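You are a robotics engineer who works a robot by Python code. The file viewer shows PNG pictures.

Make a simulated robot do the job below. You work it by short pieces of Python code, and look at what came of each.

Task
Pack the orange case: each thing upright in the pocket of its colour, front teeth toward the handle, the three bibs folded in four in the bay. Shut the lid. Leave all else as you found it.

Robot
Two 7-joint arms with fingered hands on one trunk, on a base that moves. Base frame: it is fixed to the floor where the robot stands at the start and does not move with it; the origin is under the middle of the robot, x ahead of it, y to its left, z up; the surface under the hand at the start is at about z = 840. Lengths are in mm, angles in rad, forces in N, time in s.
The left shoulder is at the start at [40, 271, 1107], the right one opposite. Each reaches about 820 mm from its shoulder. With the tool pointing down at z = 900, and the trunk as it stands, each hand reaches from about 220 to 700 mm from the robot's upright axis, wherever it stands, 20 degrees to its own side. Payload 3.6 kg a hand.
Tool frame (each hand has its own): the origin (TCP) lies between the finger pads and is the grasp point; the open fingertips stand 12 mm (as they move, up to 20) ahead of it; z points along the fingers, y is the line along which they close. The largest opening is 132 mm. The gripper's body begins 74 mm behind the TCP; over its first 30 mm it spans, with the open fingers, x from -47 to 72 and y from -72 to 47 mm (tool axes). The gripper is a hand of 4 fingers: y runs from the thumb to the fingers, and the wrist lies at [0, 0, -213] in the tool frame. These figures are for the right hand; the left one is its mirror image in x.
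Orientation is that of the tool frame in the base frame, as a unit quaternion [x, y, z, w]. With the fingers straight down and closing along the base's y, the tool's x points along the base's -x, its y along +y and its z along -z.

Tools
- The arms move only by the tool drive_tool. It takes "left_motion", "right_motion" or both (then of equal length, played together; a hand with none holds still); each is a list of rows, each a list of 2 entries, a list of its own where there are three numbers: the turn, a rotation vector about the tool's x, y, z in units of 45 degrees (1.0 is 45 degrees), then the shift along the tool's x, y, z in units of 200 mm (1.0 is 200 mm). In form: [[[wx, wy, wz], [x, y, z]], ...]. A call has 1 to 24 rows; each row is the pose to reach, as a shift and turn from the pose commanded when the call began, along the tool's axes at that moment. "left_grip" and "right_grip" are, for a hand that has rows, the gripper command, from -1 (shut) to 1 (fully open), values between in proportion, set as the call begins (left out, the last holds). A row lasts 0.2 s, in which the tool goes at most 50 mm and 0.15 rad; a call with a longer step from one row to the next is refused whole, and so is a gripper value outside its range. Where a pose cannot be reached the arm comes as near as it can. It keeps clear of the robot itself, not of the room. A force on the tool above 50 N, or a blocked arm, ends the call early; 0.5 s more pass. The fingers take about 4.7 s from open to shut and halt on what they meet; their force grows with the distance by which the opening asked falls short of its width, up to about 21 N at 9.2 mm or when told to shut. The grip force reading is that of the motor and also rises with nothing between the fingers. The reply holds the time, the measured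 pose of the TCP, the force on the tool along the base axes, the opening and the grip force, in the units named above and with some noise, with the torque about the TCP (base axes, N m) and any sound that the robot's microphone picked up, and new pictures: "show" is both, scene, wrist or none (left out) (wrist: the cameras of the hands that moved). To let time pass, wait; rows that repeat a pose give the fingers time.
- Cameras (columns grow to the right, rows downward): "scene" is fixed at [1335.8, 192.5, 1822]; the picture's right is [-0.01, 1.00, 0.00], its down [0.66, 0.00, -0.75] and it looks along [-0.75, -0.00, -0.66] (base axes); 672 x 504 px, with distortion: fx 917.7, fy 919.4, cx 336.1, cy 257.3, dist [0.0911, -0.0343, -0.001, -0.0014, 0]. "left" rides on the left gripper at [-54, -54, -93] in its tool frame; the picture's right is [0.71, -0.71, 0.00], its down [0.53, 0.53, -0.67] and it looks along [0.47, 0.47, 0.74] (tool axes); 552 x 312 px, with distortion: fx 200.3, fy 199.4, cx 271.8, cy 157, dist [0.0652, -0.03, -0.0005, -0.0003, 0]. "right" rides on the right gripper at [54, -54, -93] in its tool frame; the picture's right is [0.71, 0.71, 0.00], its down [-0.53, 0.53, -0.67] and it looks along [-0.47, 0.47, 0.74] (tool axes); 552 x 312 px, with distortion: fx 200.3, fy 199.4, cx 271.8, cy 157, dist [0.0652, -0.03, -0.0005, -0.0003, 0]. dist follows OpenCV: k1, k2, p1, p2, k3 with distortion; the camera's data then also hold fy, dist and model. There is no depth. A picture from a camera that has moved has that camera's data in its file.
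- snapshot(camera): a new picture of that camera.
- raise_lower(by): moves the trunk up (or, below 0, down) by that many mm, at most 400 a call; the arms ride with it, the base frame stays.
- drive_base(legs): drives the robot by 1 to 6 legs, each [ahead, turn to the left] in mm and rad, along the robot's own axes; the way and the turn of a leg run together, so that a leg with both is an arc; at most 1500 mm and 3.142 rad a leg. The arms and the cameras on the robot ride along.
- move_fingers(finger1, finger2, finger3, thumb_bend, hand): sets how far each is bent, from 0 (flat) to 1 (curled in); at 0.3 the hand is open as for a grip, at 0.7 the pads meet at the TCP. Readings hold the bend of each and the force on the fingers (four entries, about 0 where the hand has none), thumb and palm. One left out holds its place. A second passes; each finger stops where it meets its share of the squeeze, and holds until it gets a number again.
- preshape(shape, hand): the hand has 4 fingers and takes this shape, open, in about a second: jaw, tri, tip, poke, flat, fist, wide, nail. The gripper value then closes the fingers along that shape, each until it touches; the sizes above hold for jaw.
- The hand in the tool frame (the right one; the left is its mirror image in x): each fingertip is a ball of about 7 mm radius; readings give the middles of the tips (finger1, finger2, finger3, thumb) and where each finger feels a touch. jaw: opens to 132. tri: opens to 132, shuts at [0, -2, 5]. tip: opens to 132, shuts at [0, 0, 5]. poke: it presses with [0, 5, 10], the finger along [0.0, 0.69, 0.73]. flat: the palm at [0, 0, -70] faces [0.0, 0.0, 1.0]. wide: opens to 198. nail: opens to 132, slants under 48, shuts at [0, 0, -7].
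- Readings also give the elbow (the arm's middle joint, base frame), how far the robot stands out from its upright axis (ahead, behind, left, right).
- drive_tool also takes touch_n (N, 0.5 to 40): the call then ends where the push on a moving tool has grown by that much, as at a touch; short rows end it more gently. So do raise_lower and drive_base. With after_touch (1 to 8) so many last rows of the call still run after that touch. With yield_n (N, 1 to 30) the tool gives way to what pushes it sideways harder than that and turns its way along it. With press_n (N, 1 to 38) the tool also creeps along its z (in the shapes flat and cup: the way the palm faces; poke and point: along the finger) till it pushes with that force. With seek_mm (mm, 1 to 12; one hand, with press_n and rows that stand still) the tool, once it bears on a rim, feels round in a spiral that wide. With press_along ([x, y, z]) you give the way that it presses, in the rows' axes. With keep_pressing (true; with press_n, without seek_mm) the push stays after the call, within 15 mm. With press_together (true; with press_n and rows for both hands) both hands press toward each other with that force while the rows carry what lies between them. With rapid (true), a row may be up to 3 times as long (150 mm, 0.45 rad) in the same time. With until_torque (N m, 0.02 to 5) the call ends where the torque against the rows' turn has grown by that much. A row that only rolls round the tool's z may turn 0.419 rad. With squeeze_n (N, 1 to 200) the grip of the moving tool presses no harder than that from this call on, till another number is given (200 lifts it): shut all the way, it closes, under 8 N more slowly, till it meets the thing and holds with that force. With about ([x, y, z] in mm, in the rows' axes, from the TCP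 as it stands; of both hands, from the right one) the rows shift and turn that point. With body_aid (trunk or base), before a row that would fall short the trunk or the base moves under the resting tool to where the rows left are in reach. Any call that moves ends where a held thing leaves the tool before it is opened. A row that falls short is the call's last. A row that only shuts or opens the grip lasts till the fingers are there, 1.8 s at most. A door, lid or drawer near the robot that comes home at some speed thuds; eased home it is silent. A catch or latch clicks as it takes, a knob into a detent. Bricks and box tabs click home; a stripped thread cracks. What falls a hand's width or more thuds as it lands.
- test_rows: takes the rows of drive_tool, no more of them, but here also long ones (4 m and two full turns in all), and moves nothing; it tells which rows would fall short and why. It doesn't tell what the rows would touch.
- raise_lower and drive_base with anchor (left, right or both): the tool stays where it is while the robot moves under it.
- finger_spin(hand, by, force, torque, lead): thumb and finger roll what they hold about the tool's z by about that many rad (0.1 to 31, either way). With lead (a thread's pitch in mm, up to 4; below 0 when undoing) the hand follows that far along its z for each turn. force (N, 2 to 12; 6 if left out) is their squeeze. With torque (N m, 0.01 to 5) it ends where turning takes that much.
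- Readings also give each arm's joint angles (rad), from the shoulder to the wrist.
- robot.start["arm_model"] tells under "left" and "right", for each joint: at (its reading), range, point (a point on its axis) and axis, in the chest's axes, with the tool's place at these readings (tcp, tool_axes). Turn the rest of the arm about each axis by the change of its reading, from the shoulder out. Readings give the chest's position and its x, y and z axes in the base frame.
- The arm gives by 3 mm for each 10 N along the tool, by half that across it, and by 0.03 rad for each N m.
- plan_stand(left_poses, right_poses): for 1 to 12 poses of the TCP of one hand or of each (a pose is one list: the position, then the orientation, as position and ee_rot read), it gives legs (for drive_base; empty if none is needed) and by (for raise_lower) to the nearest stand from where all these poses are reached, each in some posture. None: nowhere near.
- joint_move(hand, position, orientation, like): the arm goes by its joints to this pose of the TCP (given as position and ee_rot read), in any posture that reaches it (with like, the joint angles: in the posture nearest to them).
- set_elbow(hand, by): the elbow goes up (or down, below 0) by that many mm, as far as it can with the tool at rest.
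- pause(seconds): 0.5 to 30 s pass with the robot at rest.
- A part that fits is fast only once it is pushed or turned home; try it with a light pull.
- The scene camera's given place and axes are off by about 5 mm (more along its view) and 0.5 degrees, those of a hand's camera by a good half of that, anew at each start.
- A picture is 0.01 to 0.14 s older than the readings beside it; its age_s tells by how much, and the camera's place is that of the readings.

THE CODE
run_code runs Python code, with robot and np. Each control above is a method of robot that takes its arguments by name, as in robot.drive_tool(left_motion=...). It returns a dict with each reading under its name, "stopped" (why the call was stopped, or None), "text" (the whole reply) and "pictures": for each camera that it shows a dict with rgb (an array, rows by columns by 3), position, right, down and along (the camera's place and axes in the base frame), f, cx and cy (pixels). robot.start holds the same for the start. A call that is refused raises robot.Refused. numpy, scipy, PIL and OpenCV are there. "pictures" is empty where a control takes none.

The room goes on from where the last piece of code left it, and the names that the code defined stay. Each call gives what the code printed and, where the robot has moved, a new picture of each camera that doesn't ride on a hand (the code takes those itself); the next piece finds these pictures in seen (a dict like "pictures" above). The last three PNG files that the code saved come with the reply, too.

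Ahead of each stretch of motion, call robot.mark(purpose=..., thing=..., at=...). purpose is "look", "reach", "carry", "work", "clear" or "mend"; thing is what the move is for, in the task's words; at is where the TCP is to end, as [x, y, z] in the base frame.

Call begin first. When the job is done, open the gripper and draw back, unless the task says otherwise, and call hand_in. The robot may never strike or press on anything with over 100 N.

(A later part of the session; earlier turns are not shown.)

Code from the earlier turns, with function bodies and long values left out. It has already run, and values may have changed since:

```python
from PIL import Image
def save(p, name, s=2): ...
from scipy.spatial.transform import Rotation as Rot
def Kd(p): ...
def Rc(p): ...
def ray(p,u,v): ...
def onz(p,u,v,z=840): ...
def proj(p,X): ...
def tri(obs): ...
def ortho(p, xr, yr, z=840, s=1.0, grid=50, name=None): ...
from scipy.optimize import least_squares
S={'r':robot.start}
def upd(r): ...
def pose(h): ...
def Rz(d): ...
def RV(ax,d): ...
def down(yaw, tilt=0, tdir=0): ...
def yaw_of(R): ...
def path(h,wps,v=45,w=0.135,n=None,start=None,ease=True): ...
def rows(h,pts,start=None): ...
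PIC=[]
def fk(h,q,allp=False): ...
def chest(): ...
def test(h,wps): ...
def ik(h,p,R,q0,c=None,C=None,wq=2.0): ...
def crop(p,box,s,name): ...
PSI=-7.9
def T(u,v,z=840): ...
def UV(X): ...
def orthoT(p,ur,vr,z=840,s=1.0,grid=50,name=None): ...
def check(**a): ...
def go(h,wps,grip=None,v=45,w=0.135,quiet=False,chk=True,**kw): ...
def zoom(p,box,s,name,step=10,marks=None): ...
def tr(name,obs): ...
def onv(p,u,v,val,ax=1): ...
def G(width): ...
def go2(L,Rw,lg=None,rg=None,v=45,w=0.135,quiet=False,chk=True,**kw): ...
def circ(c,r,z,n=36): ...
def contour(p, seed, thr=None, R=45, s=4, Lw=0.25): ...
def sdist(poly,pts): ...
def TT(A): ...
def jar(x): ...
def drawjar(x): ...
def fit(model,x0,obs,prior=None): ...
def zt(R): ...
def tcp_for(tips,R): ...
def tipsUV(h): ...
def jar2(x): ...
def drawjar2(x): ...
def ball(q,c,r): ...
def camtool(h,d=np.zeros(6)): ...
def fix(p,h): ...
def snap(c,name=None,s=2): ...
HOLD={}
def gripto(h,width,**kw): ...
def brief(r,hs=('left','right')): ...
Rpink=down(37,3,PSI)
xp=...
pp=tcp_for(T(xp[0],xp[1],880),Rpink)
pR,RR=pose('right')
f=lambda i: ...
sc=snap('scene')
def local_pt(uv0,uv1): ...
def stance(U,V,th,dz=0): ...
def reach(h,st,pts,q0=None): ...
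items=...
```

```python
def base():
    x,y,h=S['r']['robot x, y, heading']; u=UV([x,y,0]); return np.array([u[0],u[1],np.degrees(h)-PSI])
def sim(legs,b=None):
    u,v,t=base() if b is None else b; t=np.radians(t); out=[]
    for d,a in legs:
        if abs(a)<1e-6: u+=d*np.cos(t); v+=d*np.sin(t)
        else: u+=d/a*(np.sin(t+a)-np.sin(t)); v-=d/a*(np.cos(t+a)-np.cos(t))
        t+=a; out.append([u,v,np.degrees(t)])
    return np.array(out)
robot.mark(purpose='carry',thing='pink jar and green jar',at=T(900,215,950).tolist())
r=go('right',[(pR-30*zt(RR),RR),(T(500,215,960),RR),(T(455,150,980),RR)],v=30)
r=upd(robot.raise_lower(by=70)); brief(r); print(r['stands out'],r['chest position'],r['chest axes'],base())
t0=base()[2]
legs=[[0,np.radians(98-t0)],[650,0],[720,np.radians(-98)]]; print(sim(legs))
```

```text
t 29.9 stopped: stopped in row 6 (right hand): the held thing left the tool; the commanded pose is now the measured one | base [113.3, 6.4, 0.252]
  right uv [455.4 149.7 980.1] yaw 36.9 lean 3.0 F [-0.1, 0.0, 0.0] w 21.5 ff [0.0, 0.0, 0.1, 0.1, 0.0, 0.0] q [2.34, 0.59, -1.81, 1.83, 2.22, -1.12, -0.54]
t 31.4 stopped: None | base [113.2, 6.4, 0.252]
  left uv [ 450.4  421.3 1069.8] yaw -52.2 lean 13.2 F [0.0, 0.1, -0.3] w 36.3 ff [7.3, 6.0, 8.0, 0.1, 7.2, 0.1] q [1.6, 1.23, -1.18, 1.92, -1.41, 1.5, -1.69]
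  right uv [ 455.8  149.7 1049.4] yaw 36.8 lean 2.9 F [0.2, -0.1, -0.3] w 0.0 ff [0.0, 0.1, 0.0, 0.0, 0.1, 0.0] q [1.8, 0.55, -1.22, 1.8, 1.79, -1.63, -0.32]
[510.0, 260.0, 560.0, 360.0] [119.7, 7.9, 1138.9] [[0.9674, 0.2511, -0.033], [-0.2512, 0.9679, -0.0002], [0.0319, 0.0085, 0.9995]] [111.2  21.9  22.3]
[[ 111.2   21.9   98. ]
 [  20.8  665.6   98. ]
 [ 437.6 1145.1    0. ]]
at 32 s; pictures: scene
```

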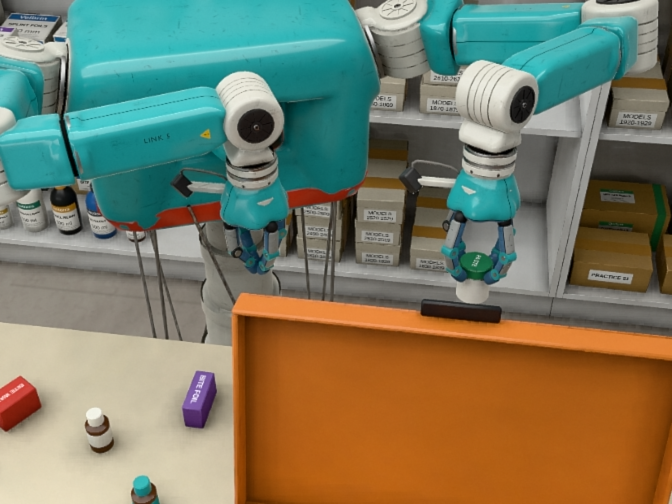

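```python
pr=snap('right','b.png'); pl=snap('left','c.png')
print(S['r']['text'][-600:])
```

```text
pic 18 right cam uv [ 453.4   73.2 1141.8]
pic 19 left cam uv [ 428.6  336.8 1161.8]
right_width: 0.0
right_grip_force: 2.8
right_shape: jaw
right_bend: [0.69, 0.69, 0.69, 0.7]
right_finger forces: [0.0, 0.1, 0.0, 0.0, 0.1, 0.0]
right_fingertips: [[7.6, 0.1, 7.4], [-0.6, 6.0, 6.6], [-6.8, 0.4, 6.6], [0.0, -6.5, 7.0]]
right_joint angles: [1.798, 0.546, -1.215, 1.798, 1.792, -1.63, -0.321]
right_elbow: [525.1, -196.1, 1244.0]
trunk travel left (down, up): [-417.0, 259.0]
robot x, y, heading: [113.2, 6.4, 0.252]
stands out: [510.0, 260.0, 560.0, 360.0]
chest position: [119.7, 7.9, 1138.9]
chest axes: [[0.9674, 0.2511, -0.033], [-0.2512, 0.9679, -0.0002], [0.0319, 0.0085, 0.9995]]
at 32 s; pictures: b.png, c.png
```

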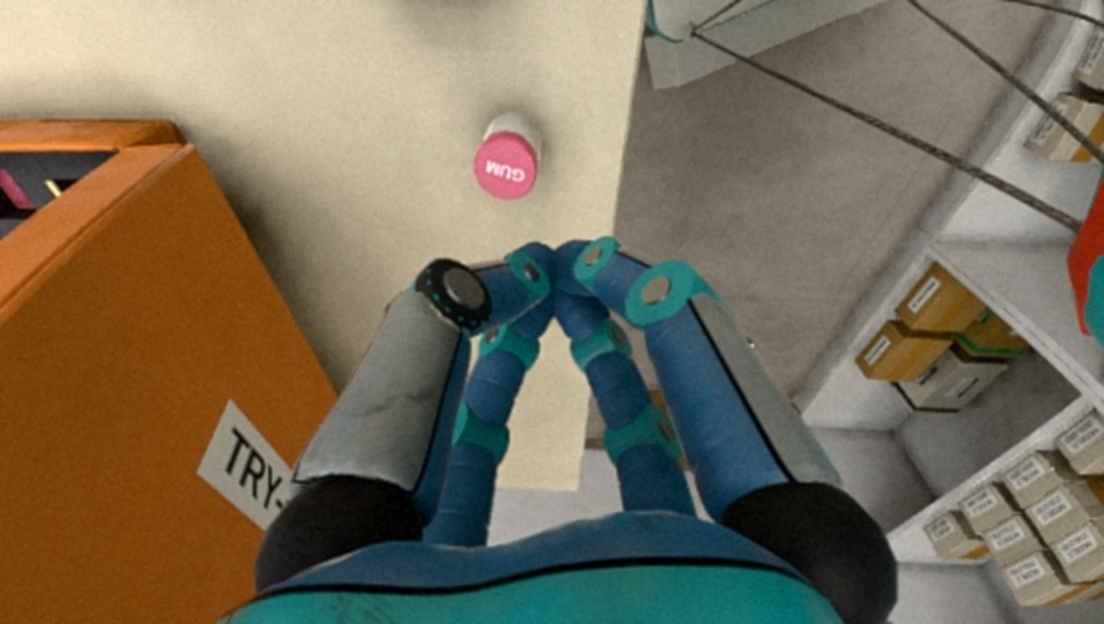

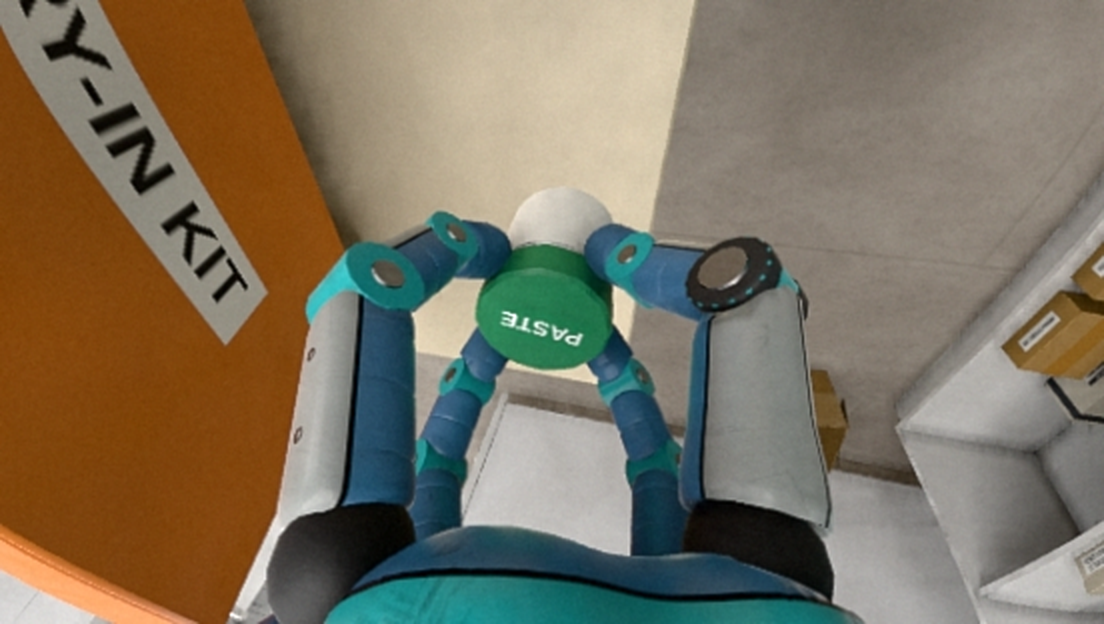

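```python
xp=fit(jar,[490,200,19.7,890.5,13,20.1],[(PIC[18],contour(PIC[18],(252,74),R=30),'cap'),(PIC[18],[(257,56.5),(248,59),(266,60),(270,68)],'body')],[50,50,.3,1,1,.3])
a=zoom(PIC[18],(220,40,300,120),6,None,marks=drawjar(xp))
g=np.array([534.4,252.8,19.7,890.5,13,20.1]); b=zoom(PIC[16],(220,70,340,190),4,None,marks=drawjar(g))
Image.fromarray(np.hstack([a,b])).save('a.png')
```

```text
fit [491.4 177.8  19.6 890.4  12.9  20.1] rms px [0.29, 0.52]
at 32 s; pictures: a.png
```

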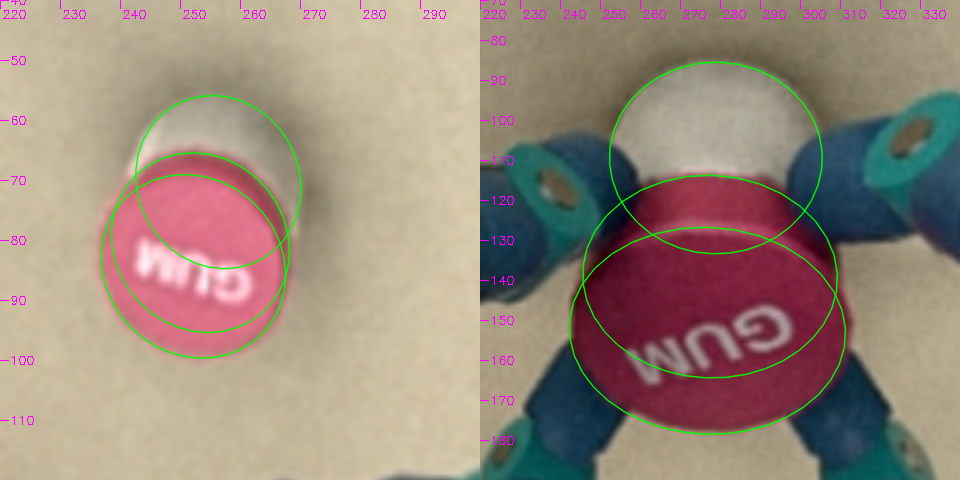

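```python
Rpink=down(37)
pp=tcp_for(T(xp[0],xp[1],870),Rpink)
robot.mark(purpose='mend',thing='pink jar',at=pp.tolist())
r=go('right',[(pp+[0,0,90],Rpink),(pp+[0,0,45],Rpink)],grip=G(66),v=14)
pr=snap('right')
xp=fit(jar,xp,[(pr,contour(pr,tuple(proj(pr,T(xp[0],xp[1]-10,890))[0]),R=50),'cap')],[50,50,.2,.5,1,.3])
pp=tcp_for(T(xp[0],xp[1],870),Rpink)
r=go('right',[(pp+[0,0,25],Rpink),(pp,Rpink)],v=15)
r=gripto('right',0,squeeze_n=12); print(r.get('right_touch'),r['right_fingertips'],r['right_grip_force'])
p1=snap('right')
pR,RR=pose('right')
r=go('right',[(pR+[0,0,15],RR)],v=5); print(r.get('right_touch'),r['right_fingertips'],r['right_grip_force'])
p2=snap('right')
Image.fromarray(np.hstack([zoom(p,(200,60,360,220),4,None) for p in (p1,p2)])).save('a.png')
```

```text
t 34.7 stopped: None | base [113.3, 6.4, 0.252]
  right uv [491.1 178.2 919.9] yaw 37.3 lean 0.1 F [0.0, 0.1, 0.0] w 67.0 ff [0.0, 0.1, 0.0, 0.0, 0.0, 0.0] q [1.58, 0.43, -1.36, 1.62, 1.58, -1.48, -0.47]
pic 20 right cam uv [ 494.4  102.5 1012.1]
fit [491.3 177.   19.6 890.4  12.8  20.1] rms px [0.3]
t 35.8 stopped: None | base [113.2, 6.4, 0.252]
  right uv [491.4 176.6 875. ] yaw 36.8 lean 0.1 F [0.2, 0.0, -0.1] w 67.0 ff [0.0, 0.0, 0.1, 0.0, 0.0, 0.0] q [1.53, 0.4, -1.43, 1.6, 1.52, -1.4, -0.46]
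t 38.1 stopped: None | base [113.2, 6.4, 0.252]
  right uv [491.5 176.8 875.5] yaw 36.8 lean 0.1 F [0.0, 0.1, -0.1] w 35.1 ff [11.4, 11.2, 11.4, 0.0, 9.4, 0.1] q [1.53, 0.4, -1.43, 1.6, 1.52, -1.41, -0.46]
[[18.8, -0.1, 4.7], [-0.1, 20.3, 4.8], [-20.1, 0.0, 5.3], [-0.1, -19.0, 4.7]] [[23.7, -0.1, 4.9], [-0.3, 25.3, 4.7], [-23.7, 0.1, 4.5], [0.1, -23.5, 4.7]] 11.8
pic 21 right cam uv [494.2 101.1 967.8]
t 39.2 stopped: None | base [113.2, 6.4, 0.252]
  right uv [491.3 176.9 891.1] yaw 36.8 lean 0.1 F [-0.2, 0.0, -0.9] w 35.1 ff [11.5, 11.3, 11.4, 0.1, 9.5, 0.0] q [1.55, 0.42, -1.41, 1.61, 1.55, -1.43, -0.46]
[[18.8, 0.5, 5.0], [0.7, 20.0, 5.5], [-20.2, -0.7, 5.1], [0.2, -18.7, 5.4]] [[23.7, -0.1, 4.9], [-0.3, 25.3, 4.7], [-23.7, 0.1, 4.5], [0.1, -23.5, 4.7]] 12.0
pic 22 right cam uv [494.  101.  983.1]
at 39 s; pictures: scene, a.png
```

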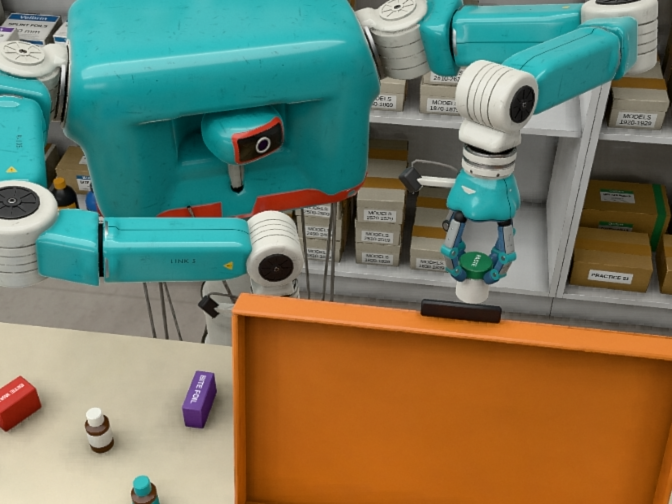

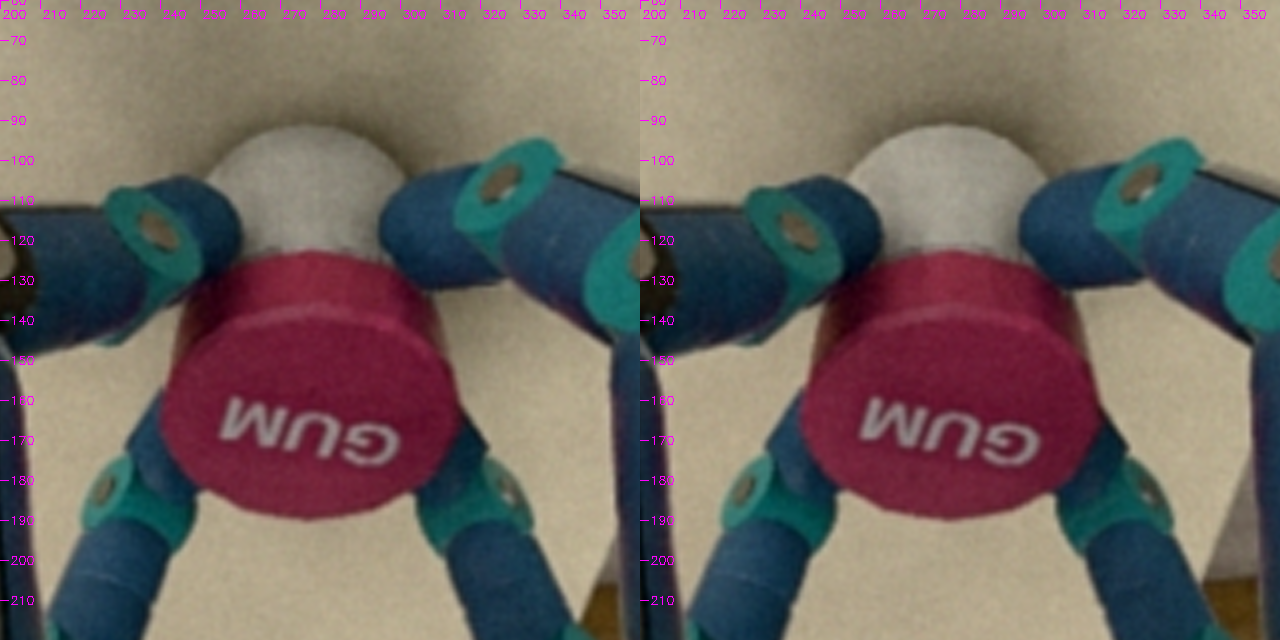

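```python
HOLD['pink']=RR.inv().apply(T(491.5,177.2,840)-pR); HOLD['pink_up']=RR.inv().apply([0,0,1])
def ok(r):
    if r['stopped'] or 'out of reach' in r['text']: raise RuntimeError('stopped: '+str(r['stopped']))
    return r
robot.mark(purpose='carry',thing='pink jar and green jar',at=T(900,215,950).tolist())
pL,RL=pose('left')
r=ok(go2([(T(420,390,1040),RL)],[(T(470,140,960),RR),(T(450,80,1020),RR)],lg=-1,rg=-1,v=25,squeeze_n=12))
print(r['stands out'])
p1=snap('right'); p2=snap('left')
Image.fromarray(np.hstack([zoom(p,(200,60,360,220),4,None) for p in (p1,p2)])).save('a.png')
```

```text
t 41.9 stopped: None | base [113.2, 6.4, 0.252]
  left uv [ 419.5  389.2 1040.7] yaw -52.3 lean 13.2 F [0.0, -0.3, -0.6] w 37.0 ff [10.0, 9.8, 11.3, 0.0, 11.3, 0.0] q [1.57, 1.25, -1.18, 2.11, -1.46, 1.44, -1.53]
  right uv [ 449.6   79.5 1020.2] yaw 36.8 lean 0.1 F [0.1, 0.1, -0.5] w 35.1 ff [11.6, 11.2, 12.1, 0.1, 9.8, 0.1] q [1.69, 0.74, -1.21, 2.07, 1.8, -1.58, -0.27]
[470.0, 260.0, 570.0, 420.0]
pic 23 right cam uv [ 452.6    3.7 1112.4]
pic 24 left cam uv [ 398.1  305.1 1132.3]
at 42 s; pictures: scene, a.png
```

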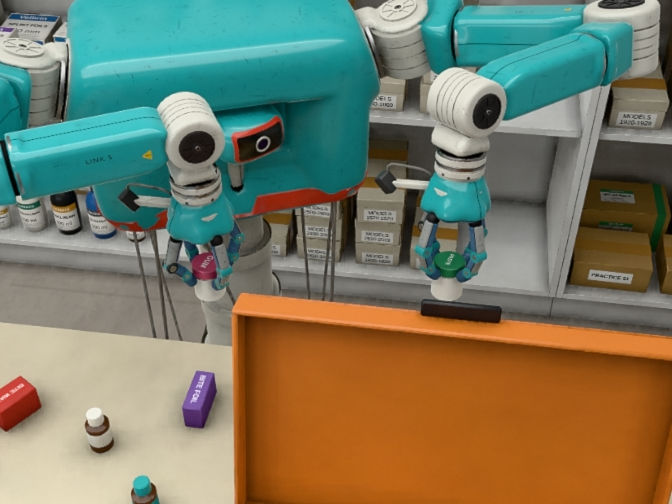

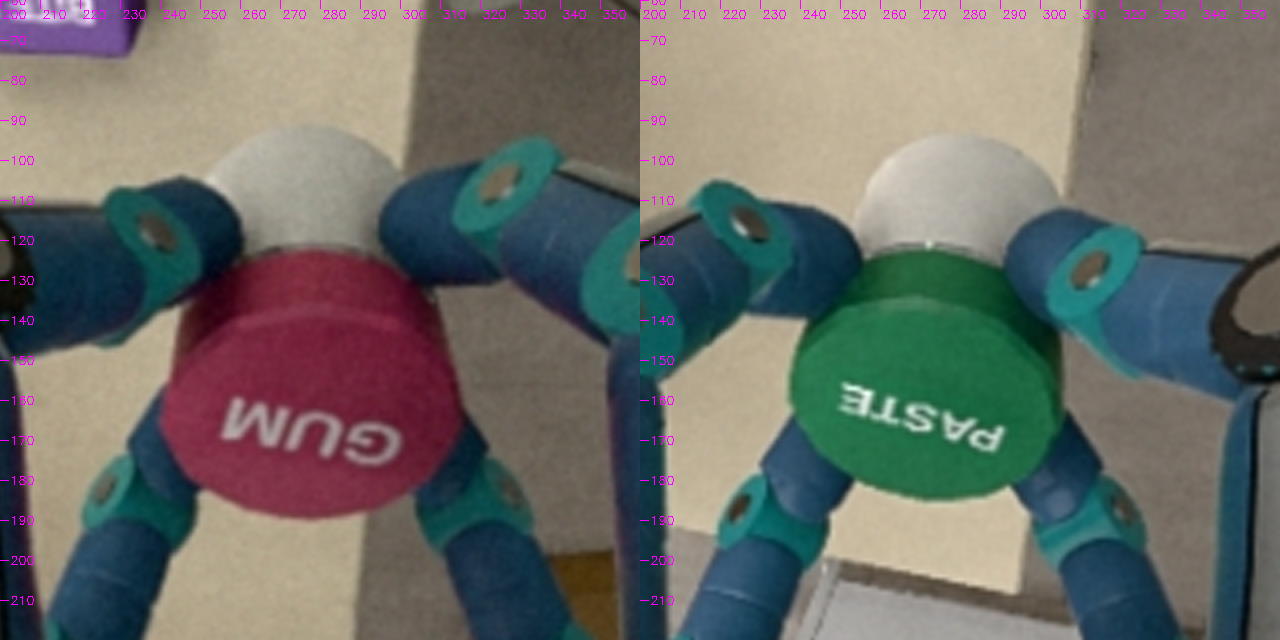

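```python
t0=base()[2]
legs=[[0,float(np.radians(92-t0))],[700,0],[690,float(np.radians(-92))]]; print(sim(legs))
robot.mark(purpose='carry',thing='pink jar and green jar',at=T(900,215,950).tolist())
r=upd(robot.drive_base(legs=legs)); brief(r); print(base())
p1=snap('right','a.png'); p2=snap('left','b.png')
f=lambda p: orthoT(p,(-300,2900),(-600,2600),z=0,s=0.22,grid=250)
Image.fromarray(np.hstack([f(p1),f(p2)])).save('c.png')
```

```text
[[ 111.2   21.9   92. ]
 [  86.8  721.5   92. ]
 [ 516.3 1166.2    0. ]]
t 53.4 stopped: None | base [698.1, 1134.8, -0.15]
  left uv [ 964.2 1435.8 1040.1] yaw -75.1 lean 12.8 F [0.0, -0.3, -0.9] w 37.0 ff [10.6, 10.8, 10.4, 0.0, 11.4, 0.0] q [1.57, 1.24, -1.18, 2.11, -1.46, 1.45, -1.52]
  right uv [ 871.8 1139.2 1019.7] yaw 13.8 lean 0.2 F [0.1, -0.5, -0.6] w 35.5 ff [11.6, 11.3, 12.1, 0.0, 7.5, 0.1] q [1.69, 0.74, -1.21, 2.07, 1.8, -1.58, -0.27]
  > cut short: leg 3
[ 535.5 1220.    -0.7]
pic 25 right cam uv [ 844.7 1068.4 1111.7]
pic 26 left cam uv [ 913.  1365.7 1131.7]
at 53 s; pictures: scene, a.png, b.png, c.png
```

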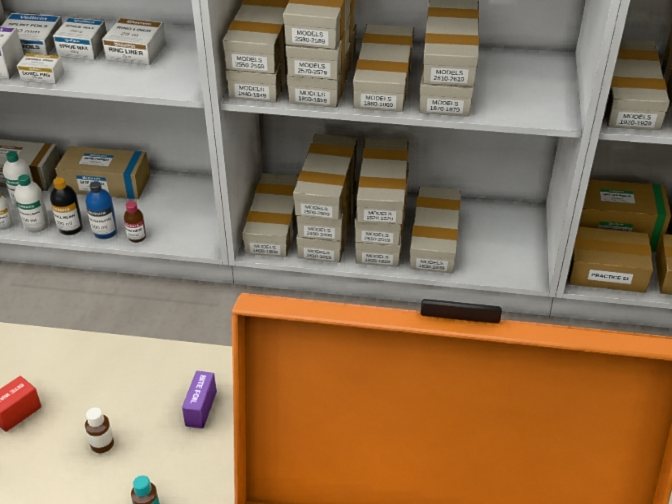

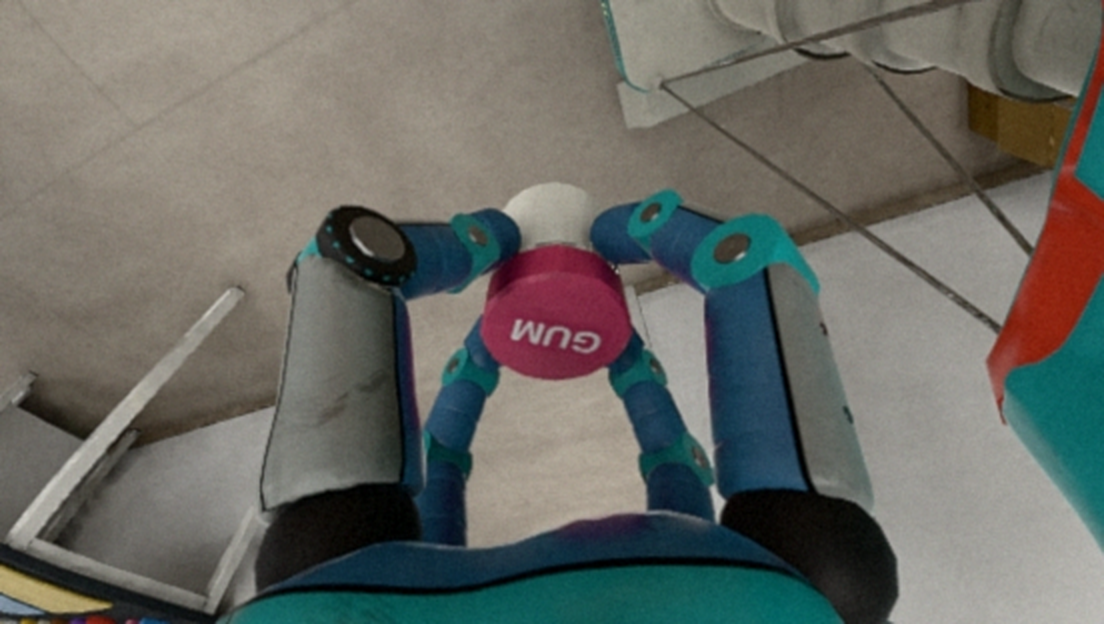

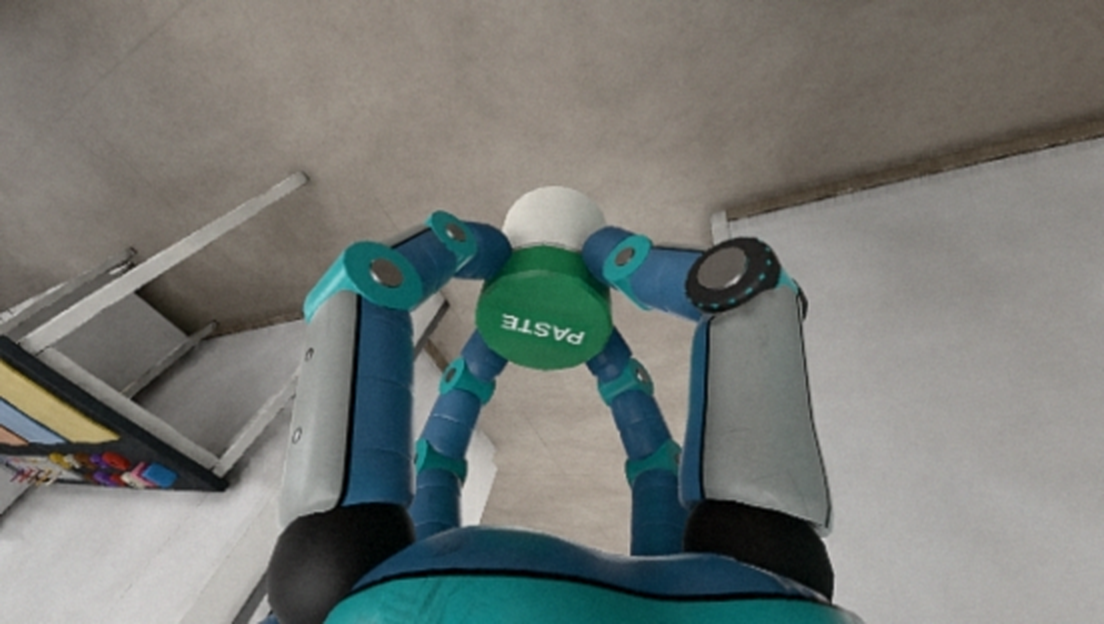

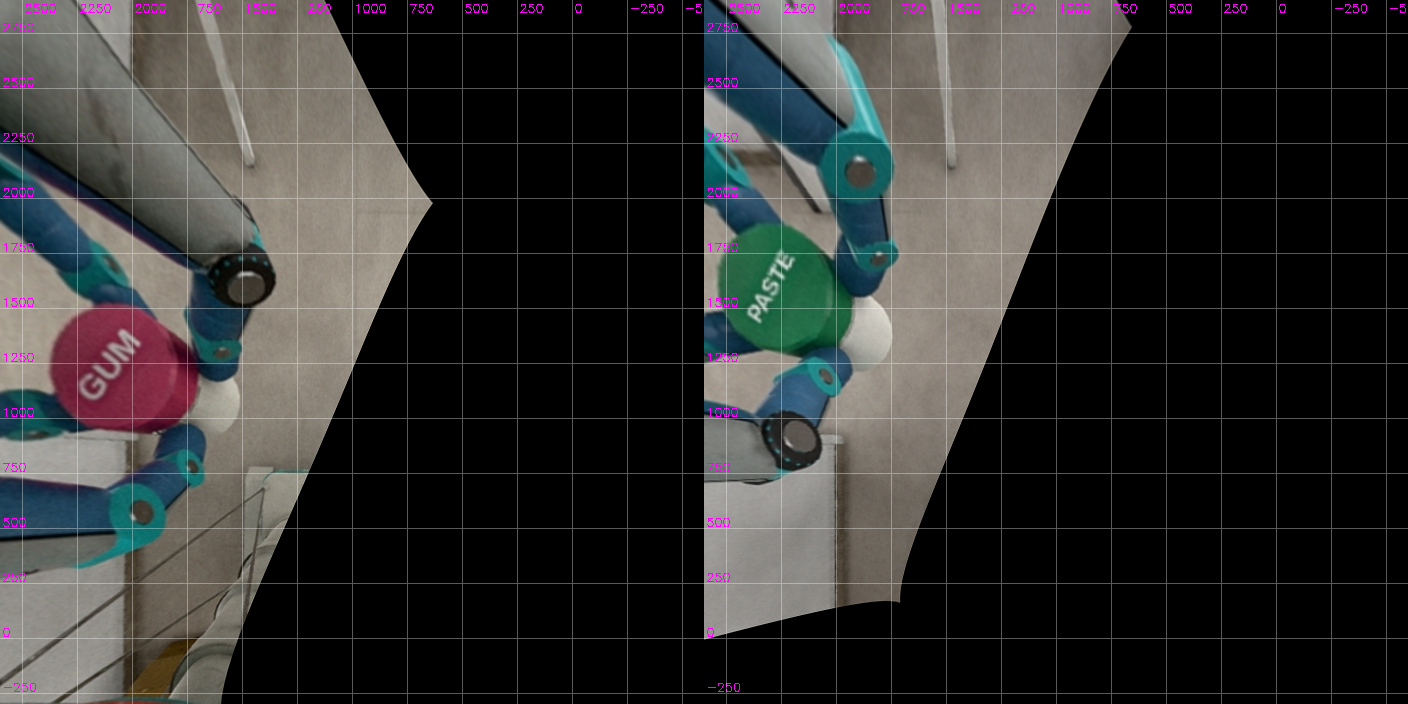

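```python
legs=[[420,0],[690,float(np.radians(-89.3))],[300,0]]; print(sim(legs))
r=upd(robot.drive_base(legs=legs)); brief(r); print(base())
p1=snap('right','a.png'); p2=snap('left','b.png')
```

```text
[[ 955.5 1214.9   -0.7]
 [1392.8  772.3  -90. ]
 [1392.8  472.3  -90. ]]
t 62.2 stopped: None | base [1487.3, 277.2, -1.713]
  left uv [1649.7   52.  1040.8] yaw -164.8 lean 13.0 F [-0.8, -0.5, -0.7] w 36.3 ff [10.6, 11.5, 10.7, 0.1, 11.1, 0.0] q [1.57, 1.24, -1.18, 2.1, -1.46, 1.46, -1.52]
  right uv [1352.6  143.4 1019.9] yaw -75.9 lean 0.2 F [0.2, -0.1, -0.6] w 35.5 ff [11.8, 11.4, 12.2, 0.0, 7.6, 0.1] q [1.68, 0.74, -1.21, 2.07, 1.8, -1.58, -0.27]
  > cut short: leg 2
[1435.1  479.   -90.2]
pic 27 right cam uv [1282.   170.8 1112. ]
pic 28 left cam uv [1580.3  100.5 1132.1]
at 62 s; pictures: scene, a.png, b.png
```

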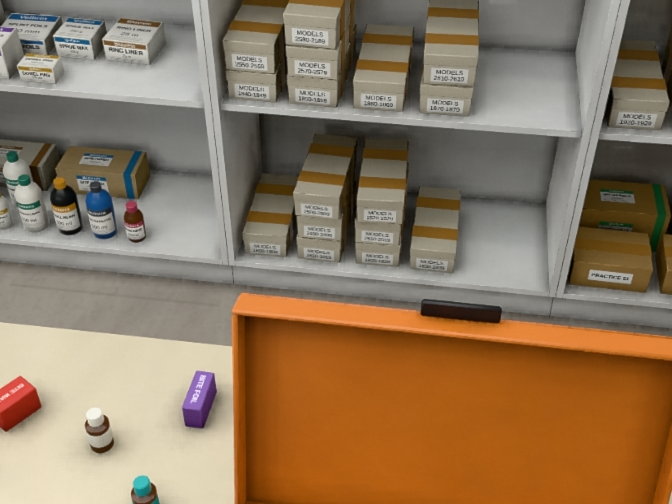

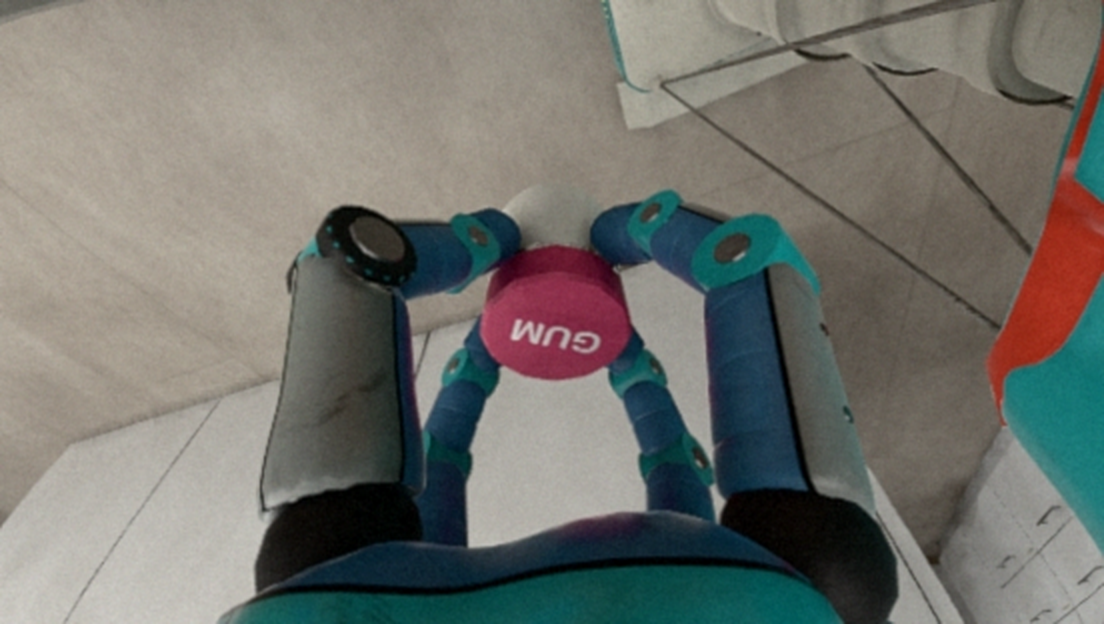

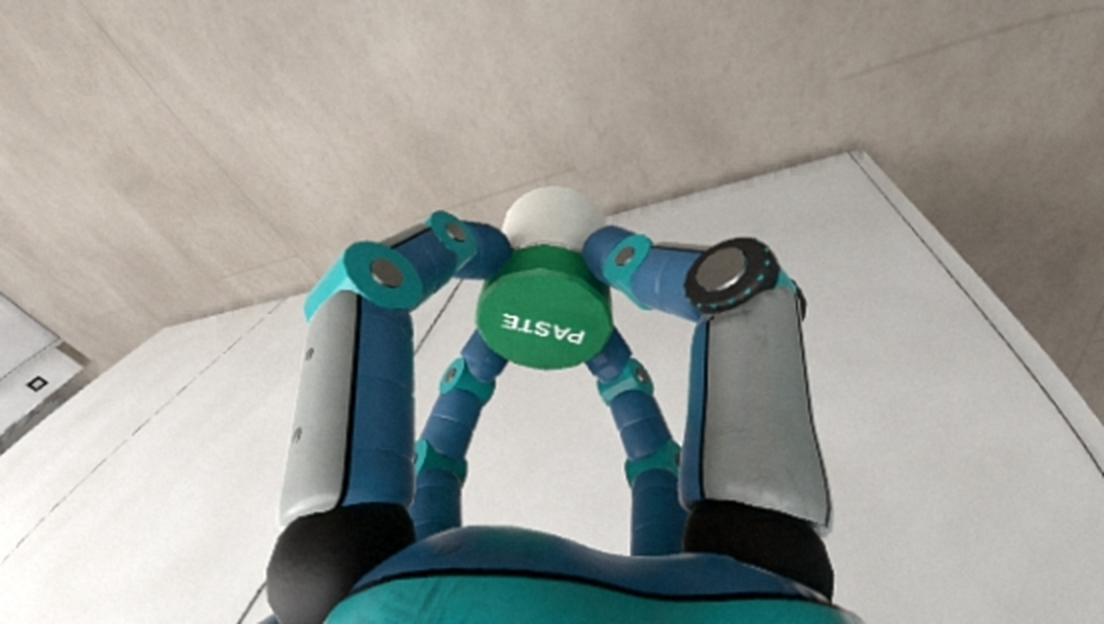

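```python
legs=[[335,0],[225,float(np.radians(-134.8))]]; print(sim(legs))
r=upd(robot.drive_base(legs=legs)); brief(r); print(base(),r['stands out'])
p1=snap('right','a.png'); p2=snap('left','b.png')
```

```text
[[1433.6  144.   -90.2]
 [1270.3   76.8 -225. ]]
t 70.6 stopped: None | base [1190.2, -153.3, 2.269]
  left uv [ 739.   136.3 1040.4] yaw 63.4 lean 12.8 F [-0.9, -1.1, -1.5] w 36.3 ff [10.4, 11.2, 10.5, 0.1, 11.1, 0.1] q [1.57, 1.23, -1.18, 2.1, -1.46, 1.46, -1.51]
  right uv [1005.4  297.2 1019.5] yaw -207.7 lean 0.2 F [-1.3, 0.0, -0.8] w 35.5 ff [11.9, 11.4, 12.2, 0.0, 7.4, 0.0] q [1.68, 0.76, -1.21, 2.08, 1.8, -1.58, -0.28]
  > cut short: leg 2
[1200.    11.7  137.9] [480.0, 250.0, 560.0, 430.0]
pic 29 right cam uv [1073.3  332.2 1111.6]
pic 30 left cam uv [ 820.9  152.6 1131.8]
at 71 s; pictures: scene, a.png, b.png
```

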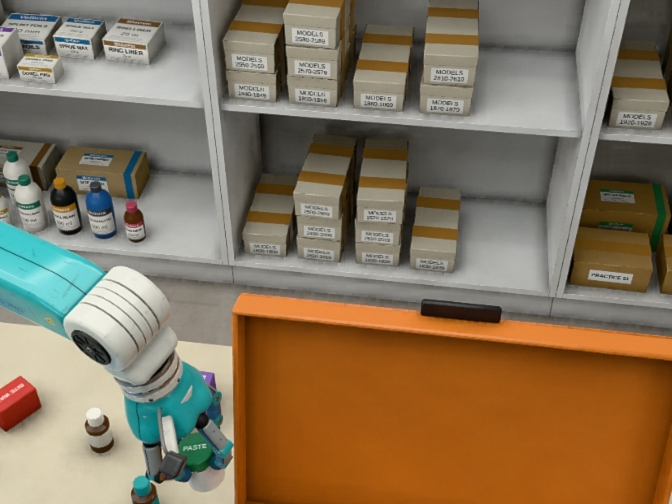

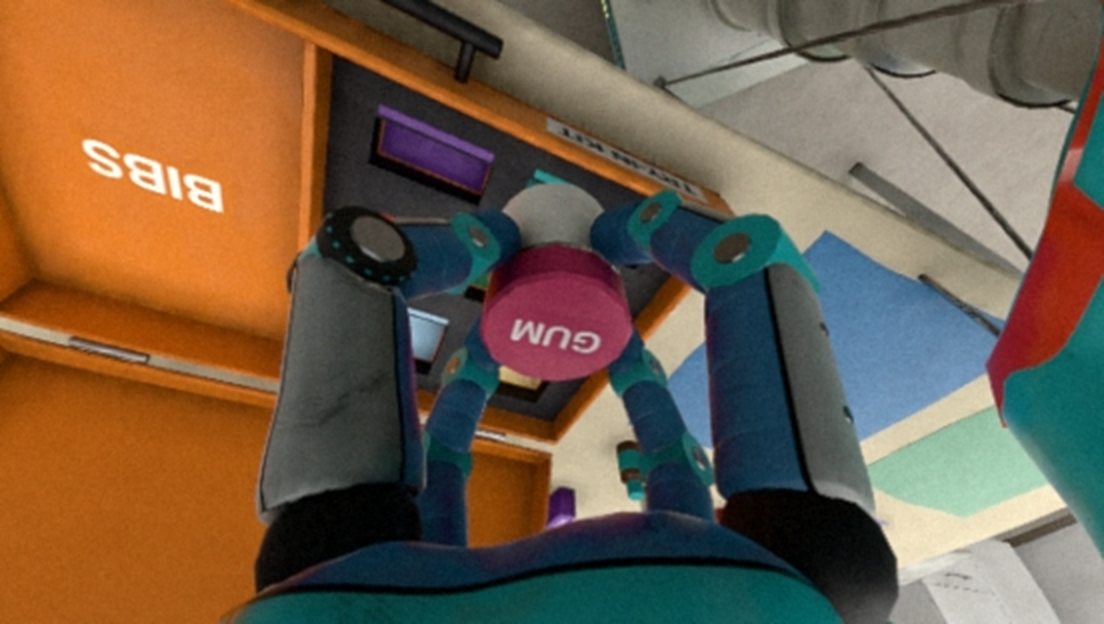

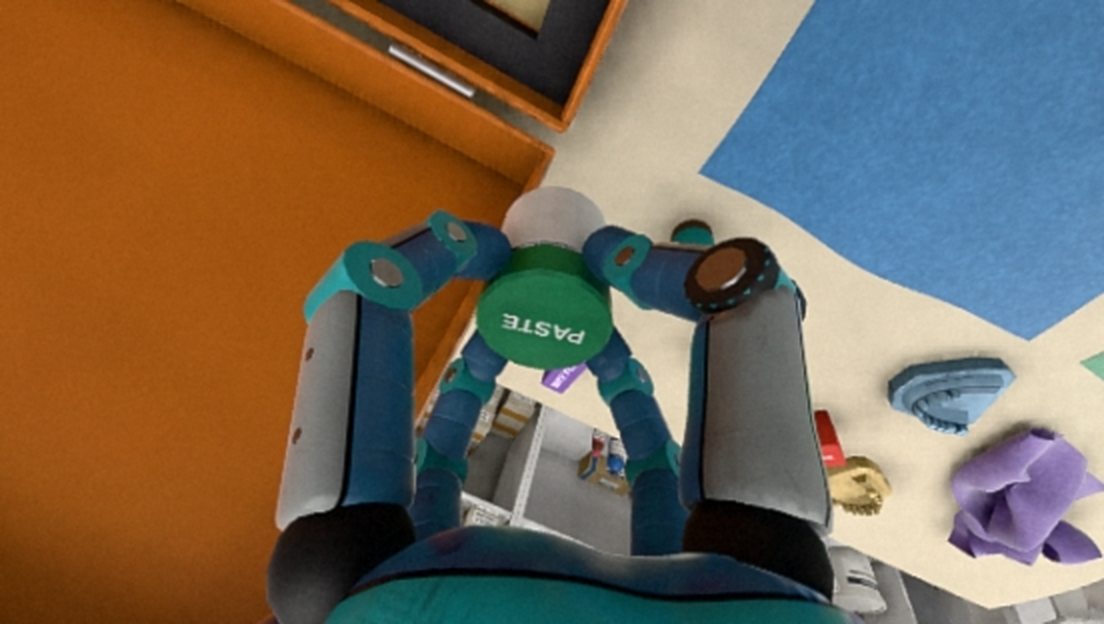

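```python
print(S['r']['text'][-500:])
orthoT(PIC[29],(650,1150),(-400,700),z=840,s=1.3,name='a.png'); orthoT(PIC[30],(380,950),(-600,400),z=840,s=1.3,name='b.png'); orthoT(PIC[4],(400,1100),(-700,300),z=840,s=1.2,name='c.png');
```

```text
.1, -23.4, 4.5]]
right_touch: [[19.2, 0.3, 4.5], [-0.2, 21.2, 4.8], [-20.7, 0.2, 5.1], [0.0, -19.3, 3.9]]
right_joint angles: [1.681, 0.756, -1.206, 2.079, 1.799, -1.58, -0.278]
right_elbow: [1257.1, 343.0, 1225.0]
trunk travel left (down, up): [-416.0, 260.0]
robot x, y, heading: [1190.2, -153.3, 2.269]
stands out: [480.0, 250.0, 560.0, 430.0]
chest position: [1186.2, -147.8, 1138.6]
chest axes: [[-0.6434, 0.7647, -0.0341], [-0.7652, -0.6438, 0.0009], [-0.0213, 0.0267, 0.9994]]
cut short: leg 2
at 71 s; pictures: a.png, b.png, c.png
```

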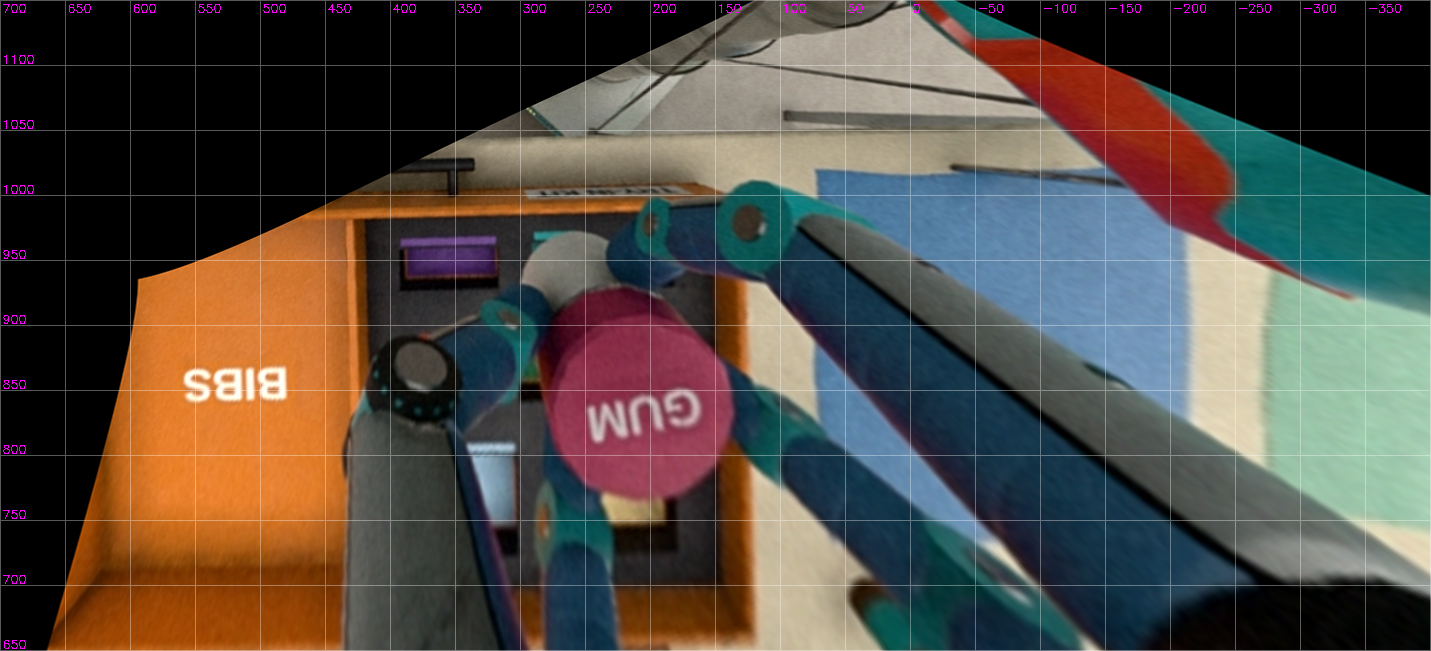

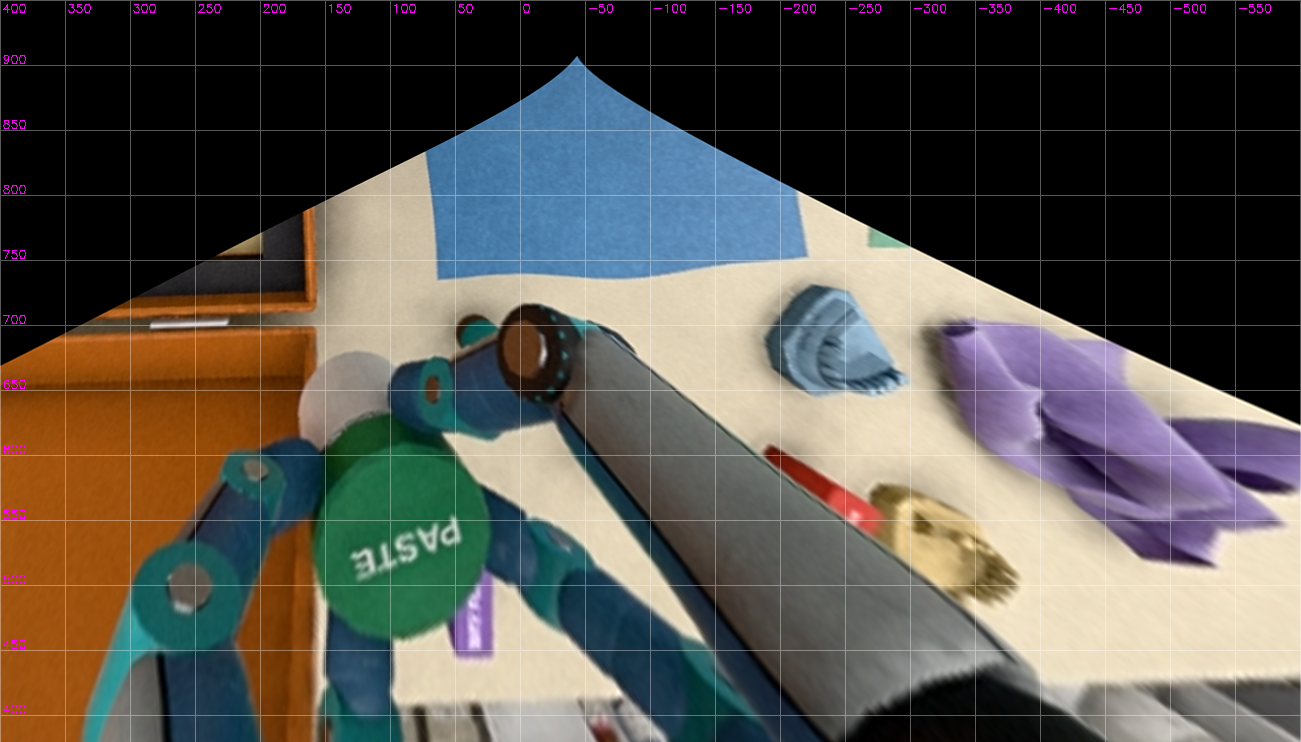

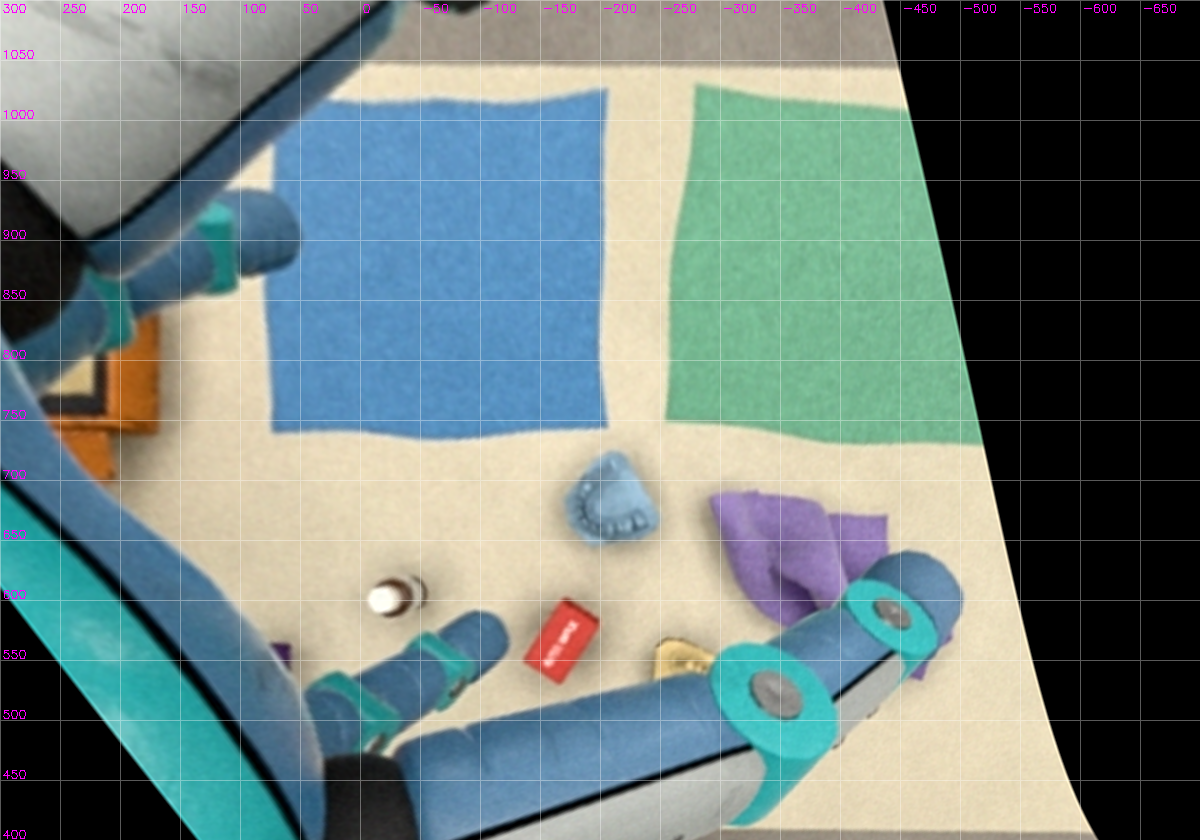

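```python
robot.mark(purpose='mend',thing='stand at the orange case',at=T(808,170,1040).tolist())
r=upd(robot.drive_base(legs=[[-65,0],[0,float(np.radians(-9))]])); brief(r); print(base(),r['stands out'])
p1=snap('right','a.png'); p2=snap('left','b.png')
```

```text
t 72.9 stopped: None | base [1232.8, -207.0, 2.109]
  left uv [ 811.9  160.6 1040.4] yaw 54.2 lean 12.8 F [-0.1, 0.3, -0.6] w 36.3 ff [10.4, 11.3, 10.5, 0.0, 11.0, 0.0] q [1.57, 1.23, -1.18, 2.1, -1.46, 1.46, -1.51]
  right uv [1101.   277.1 1019.9] yaw -216.9 lean 0.1 F [-0.2, 0.0, -0.7] w 35.5 ff [11.8, 11.4, 12.2, 0.0, 7.7, 0.0] q [1.68, 0.76, -1.21, 2.08, 1.8, -1.58, -0.28]
[1249.6  -35.6  128.7] [470.0, 260.0, 560.0, 420.0]
pic 31 right cam uv [1173.6  300.6 1112. ]
pic 32 left cam uv [ 895.4  163.  1132. ]
at 73 s; pictures: scene, a.png, b.png
```

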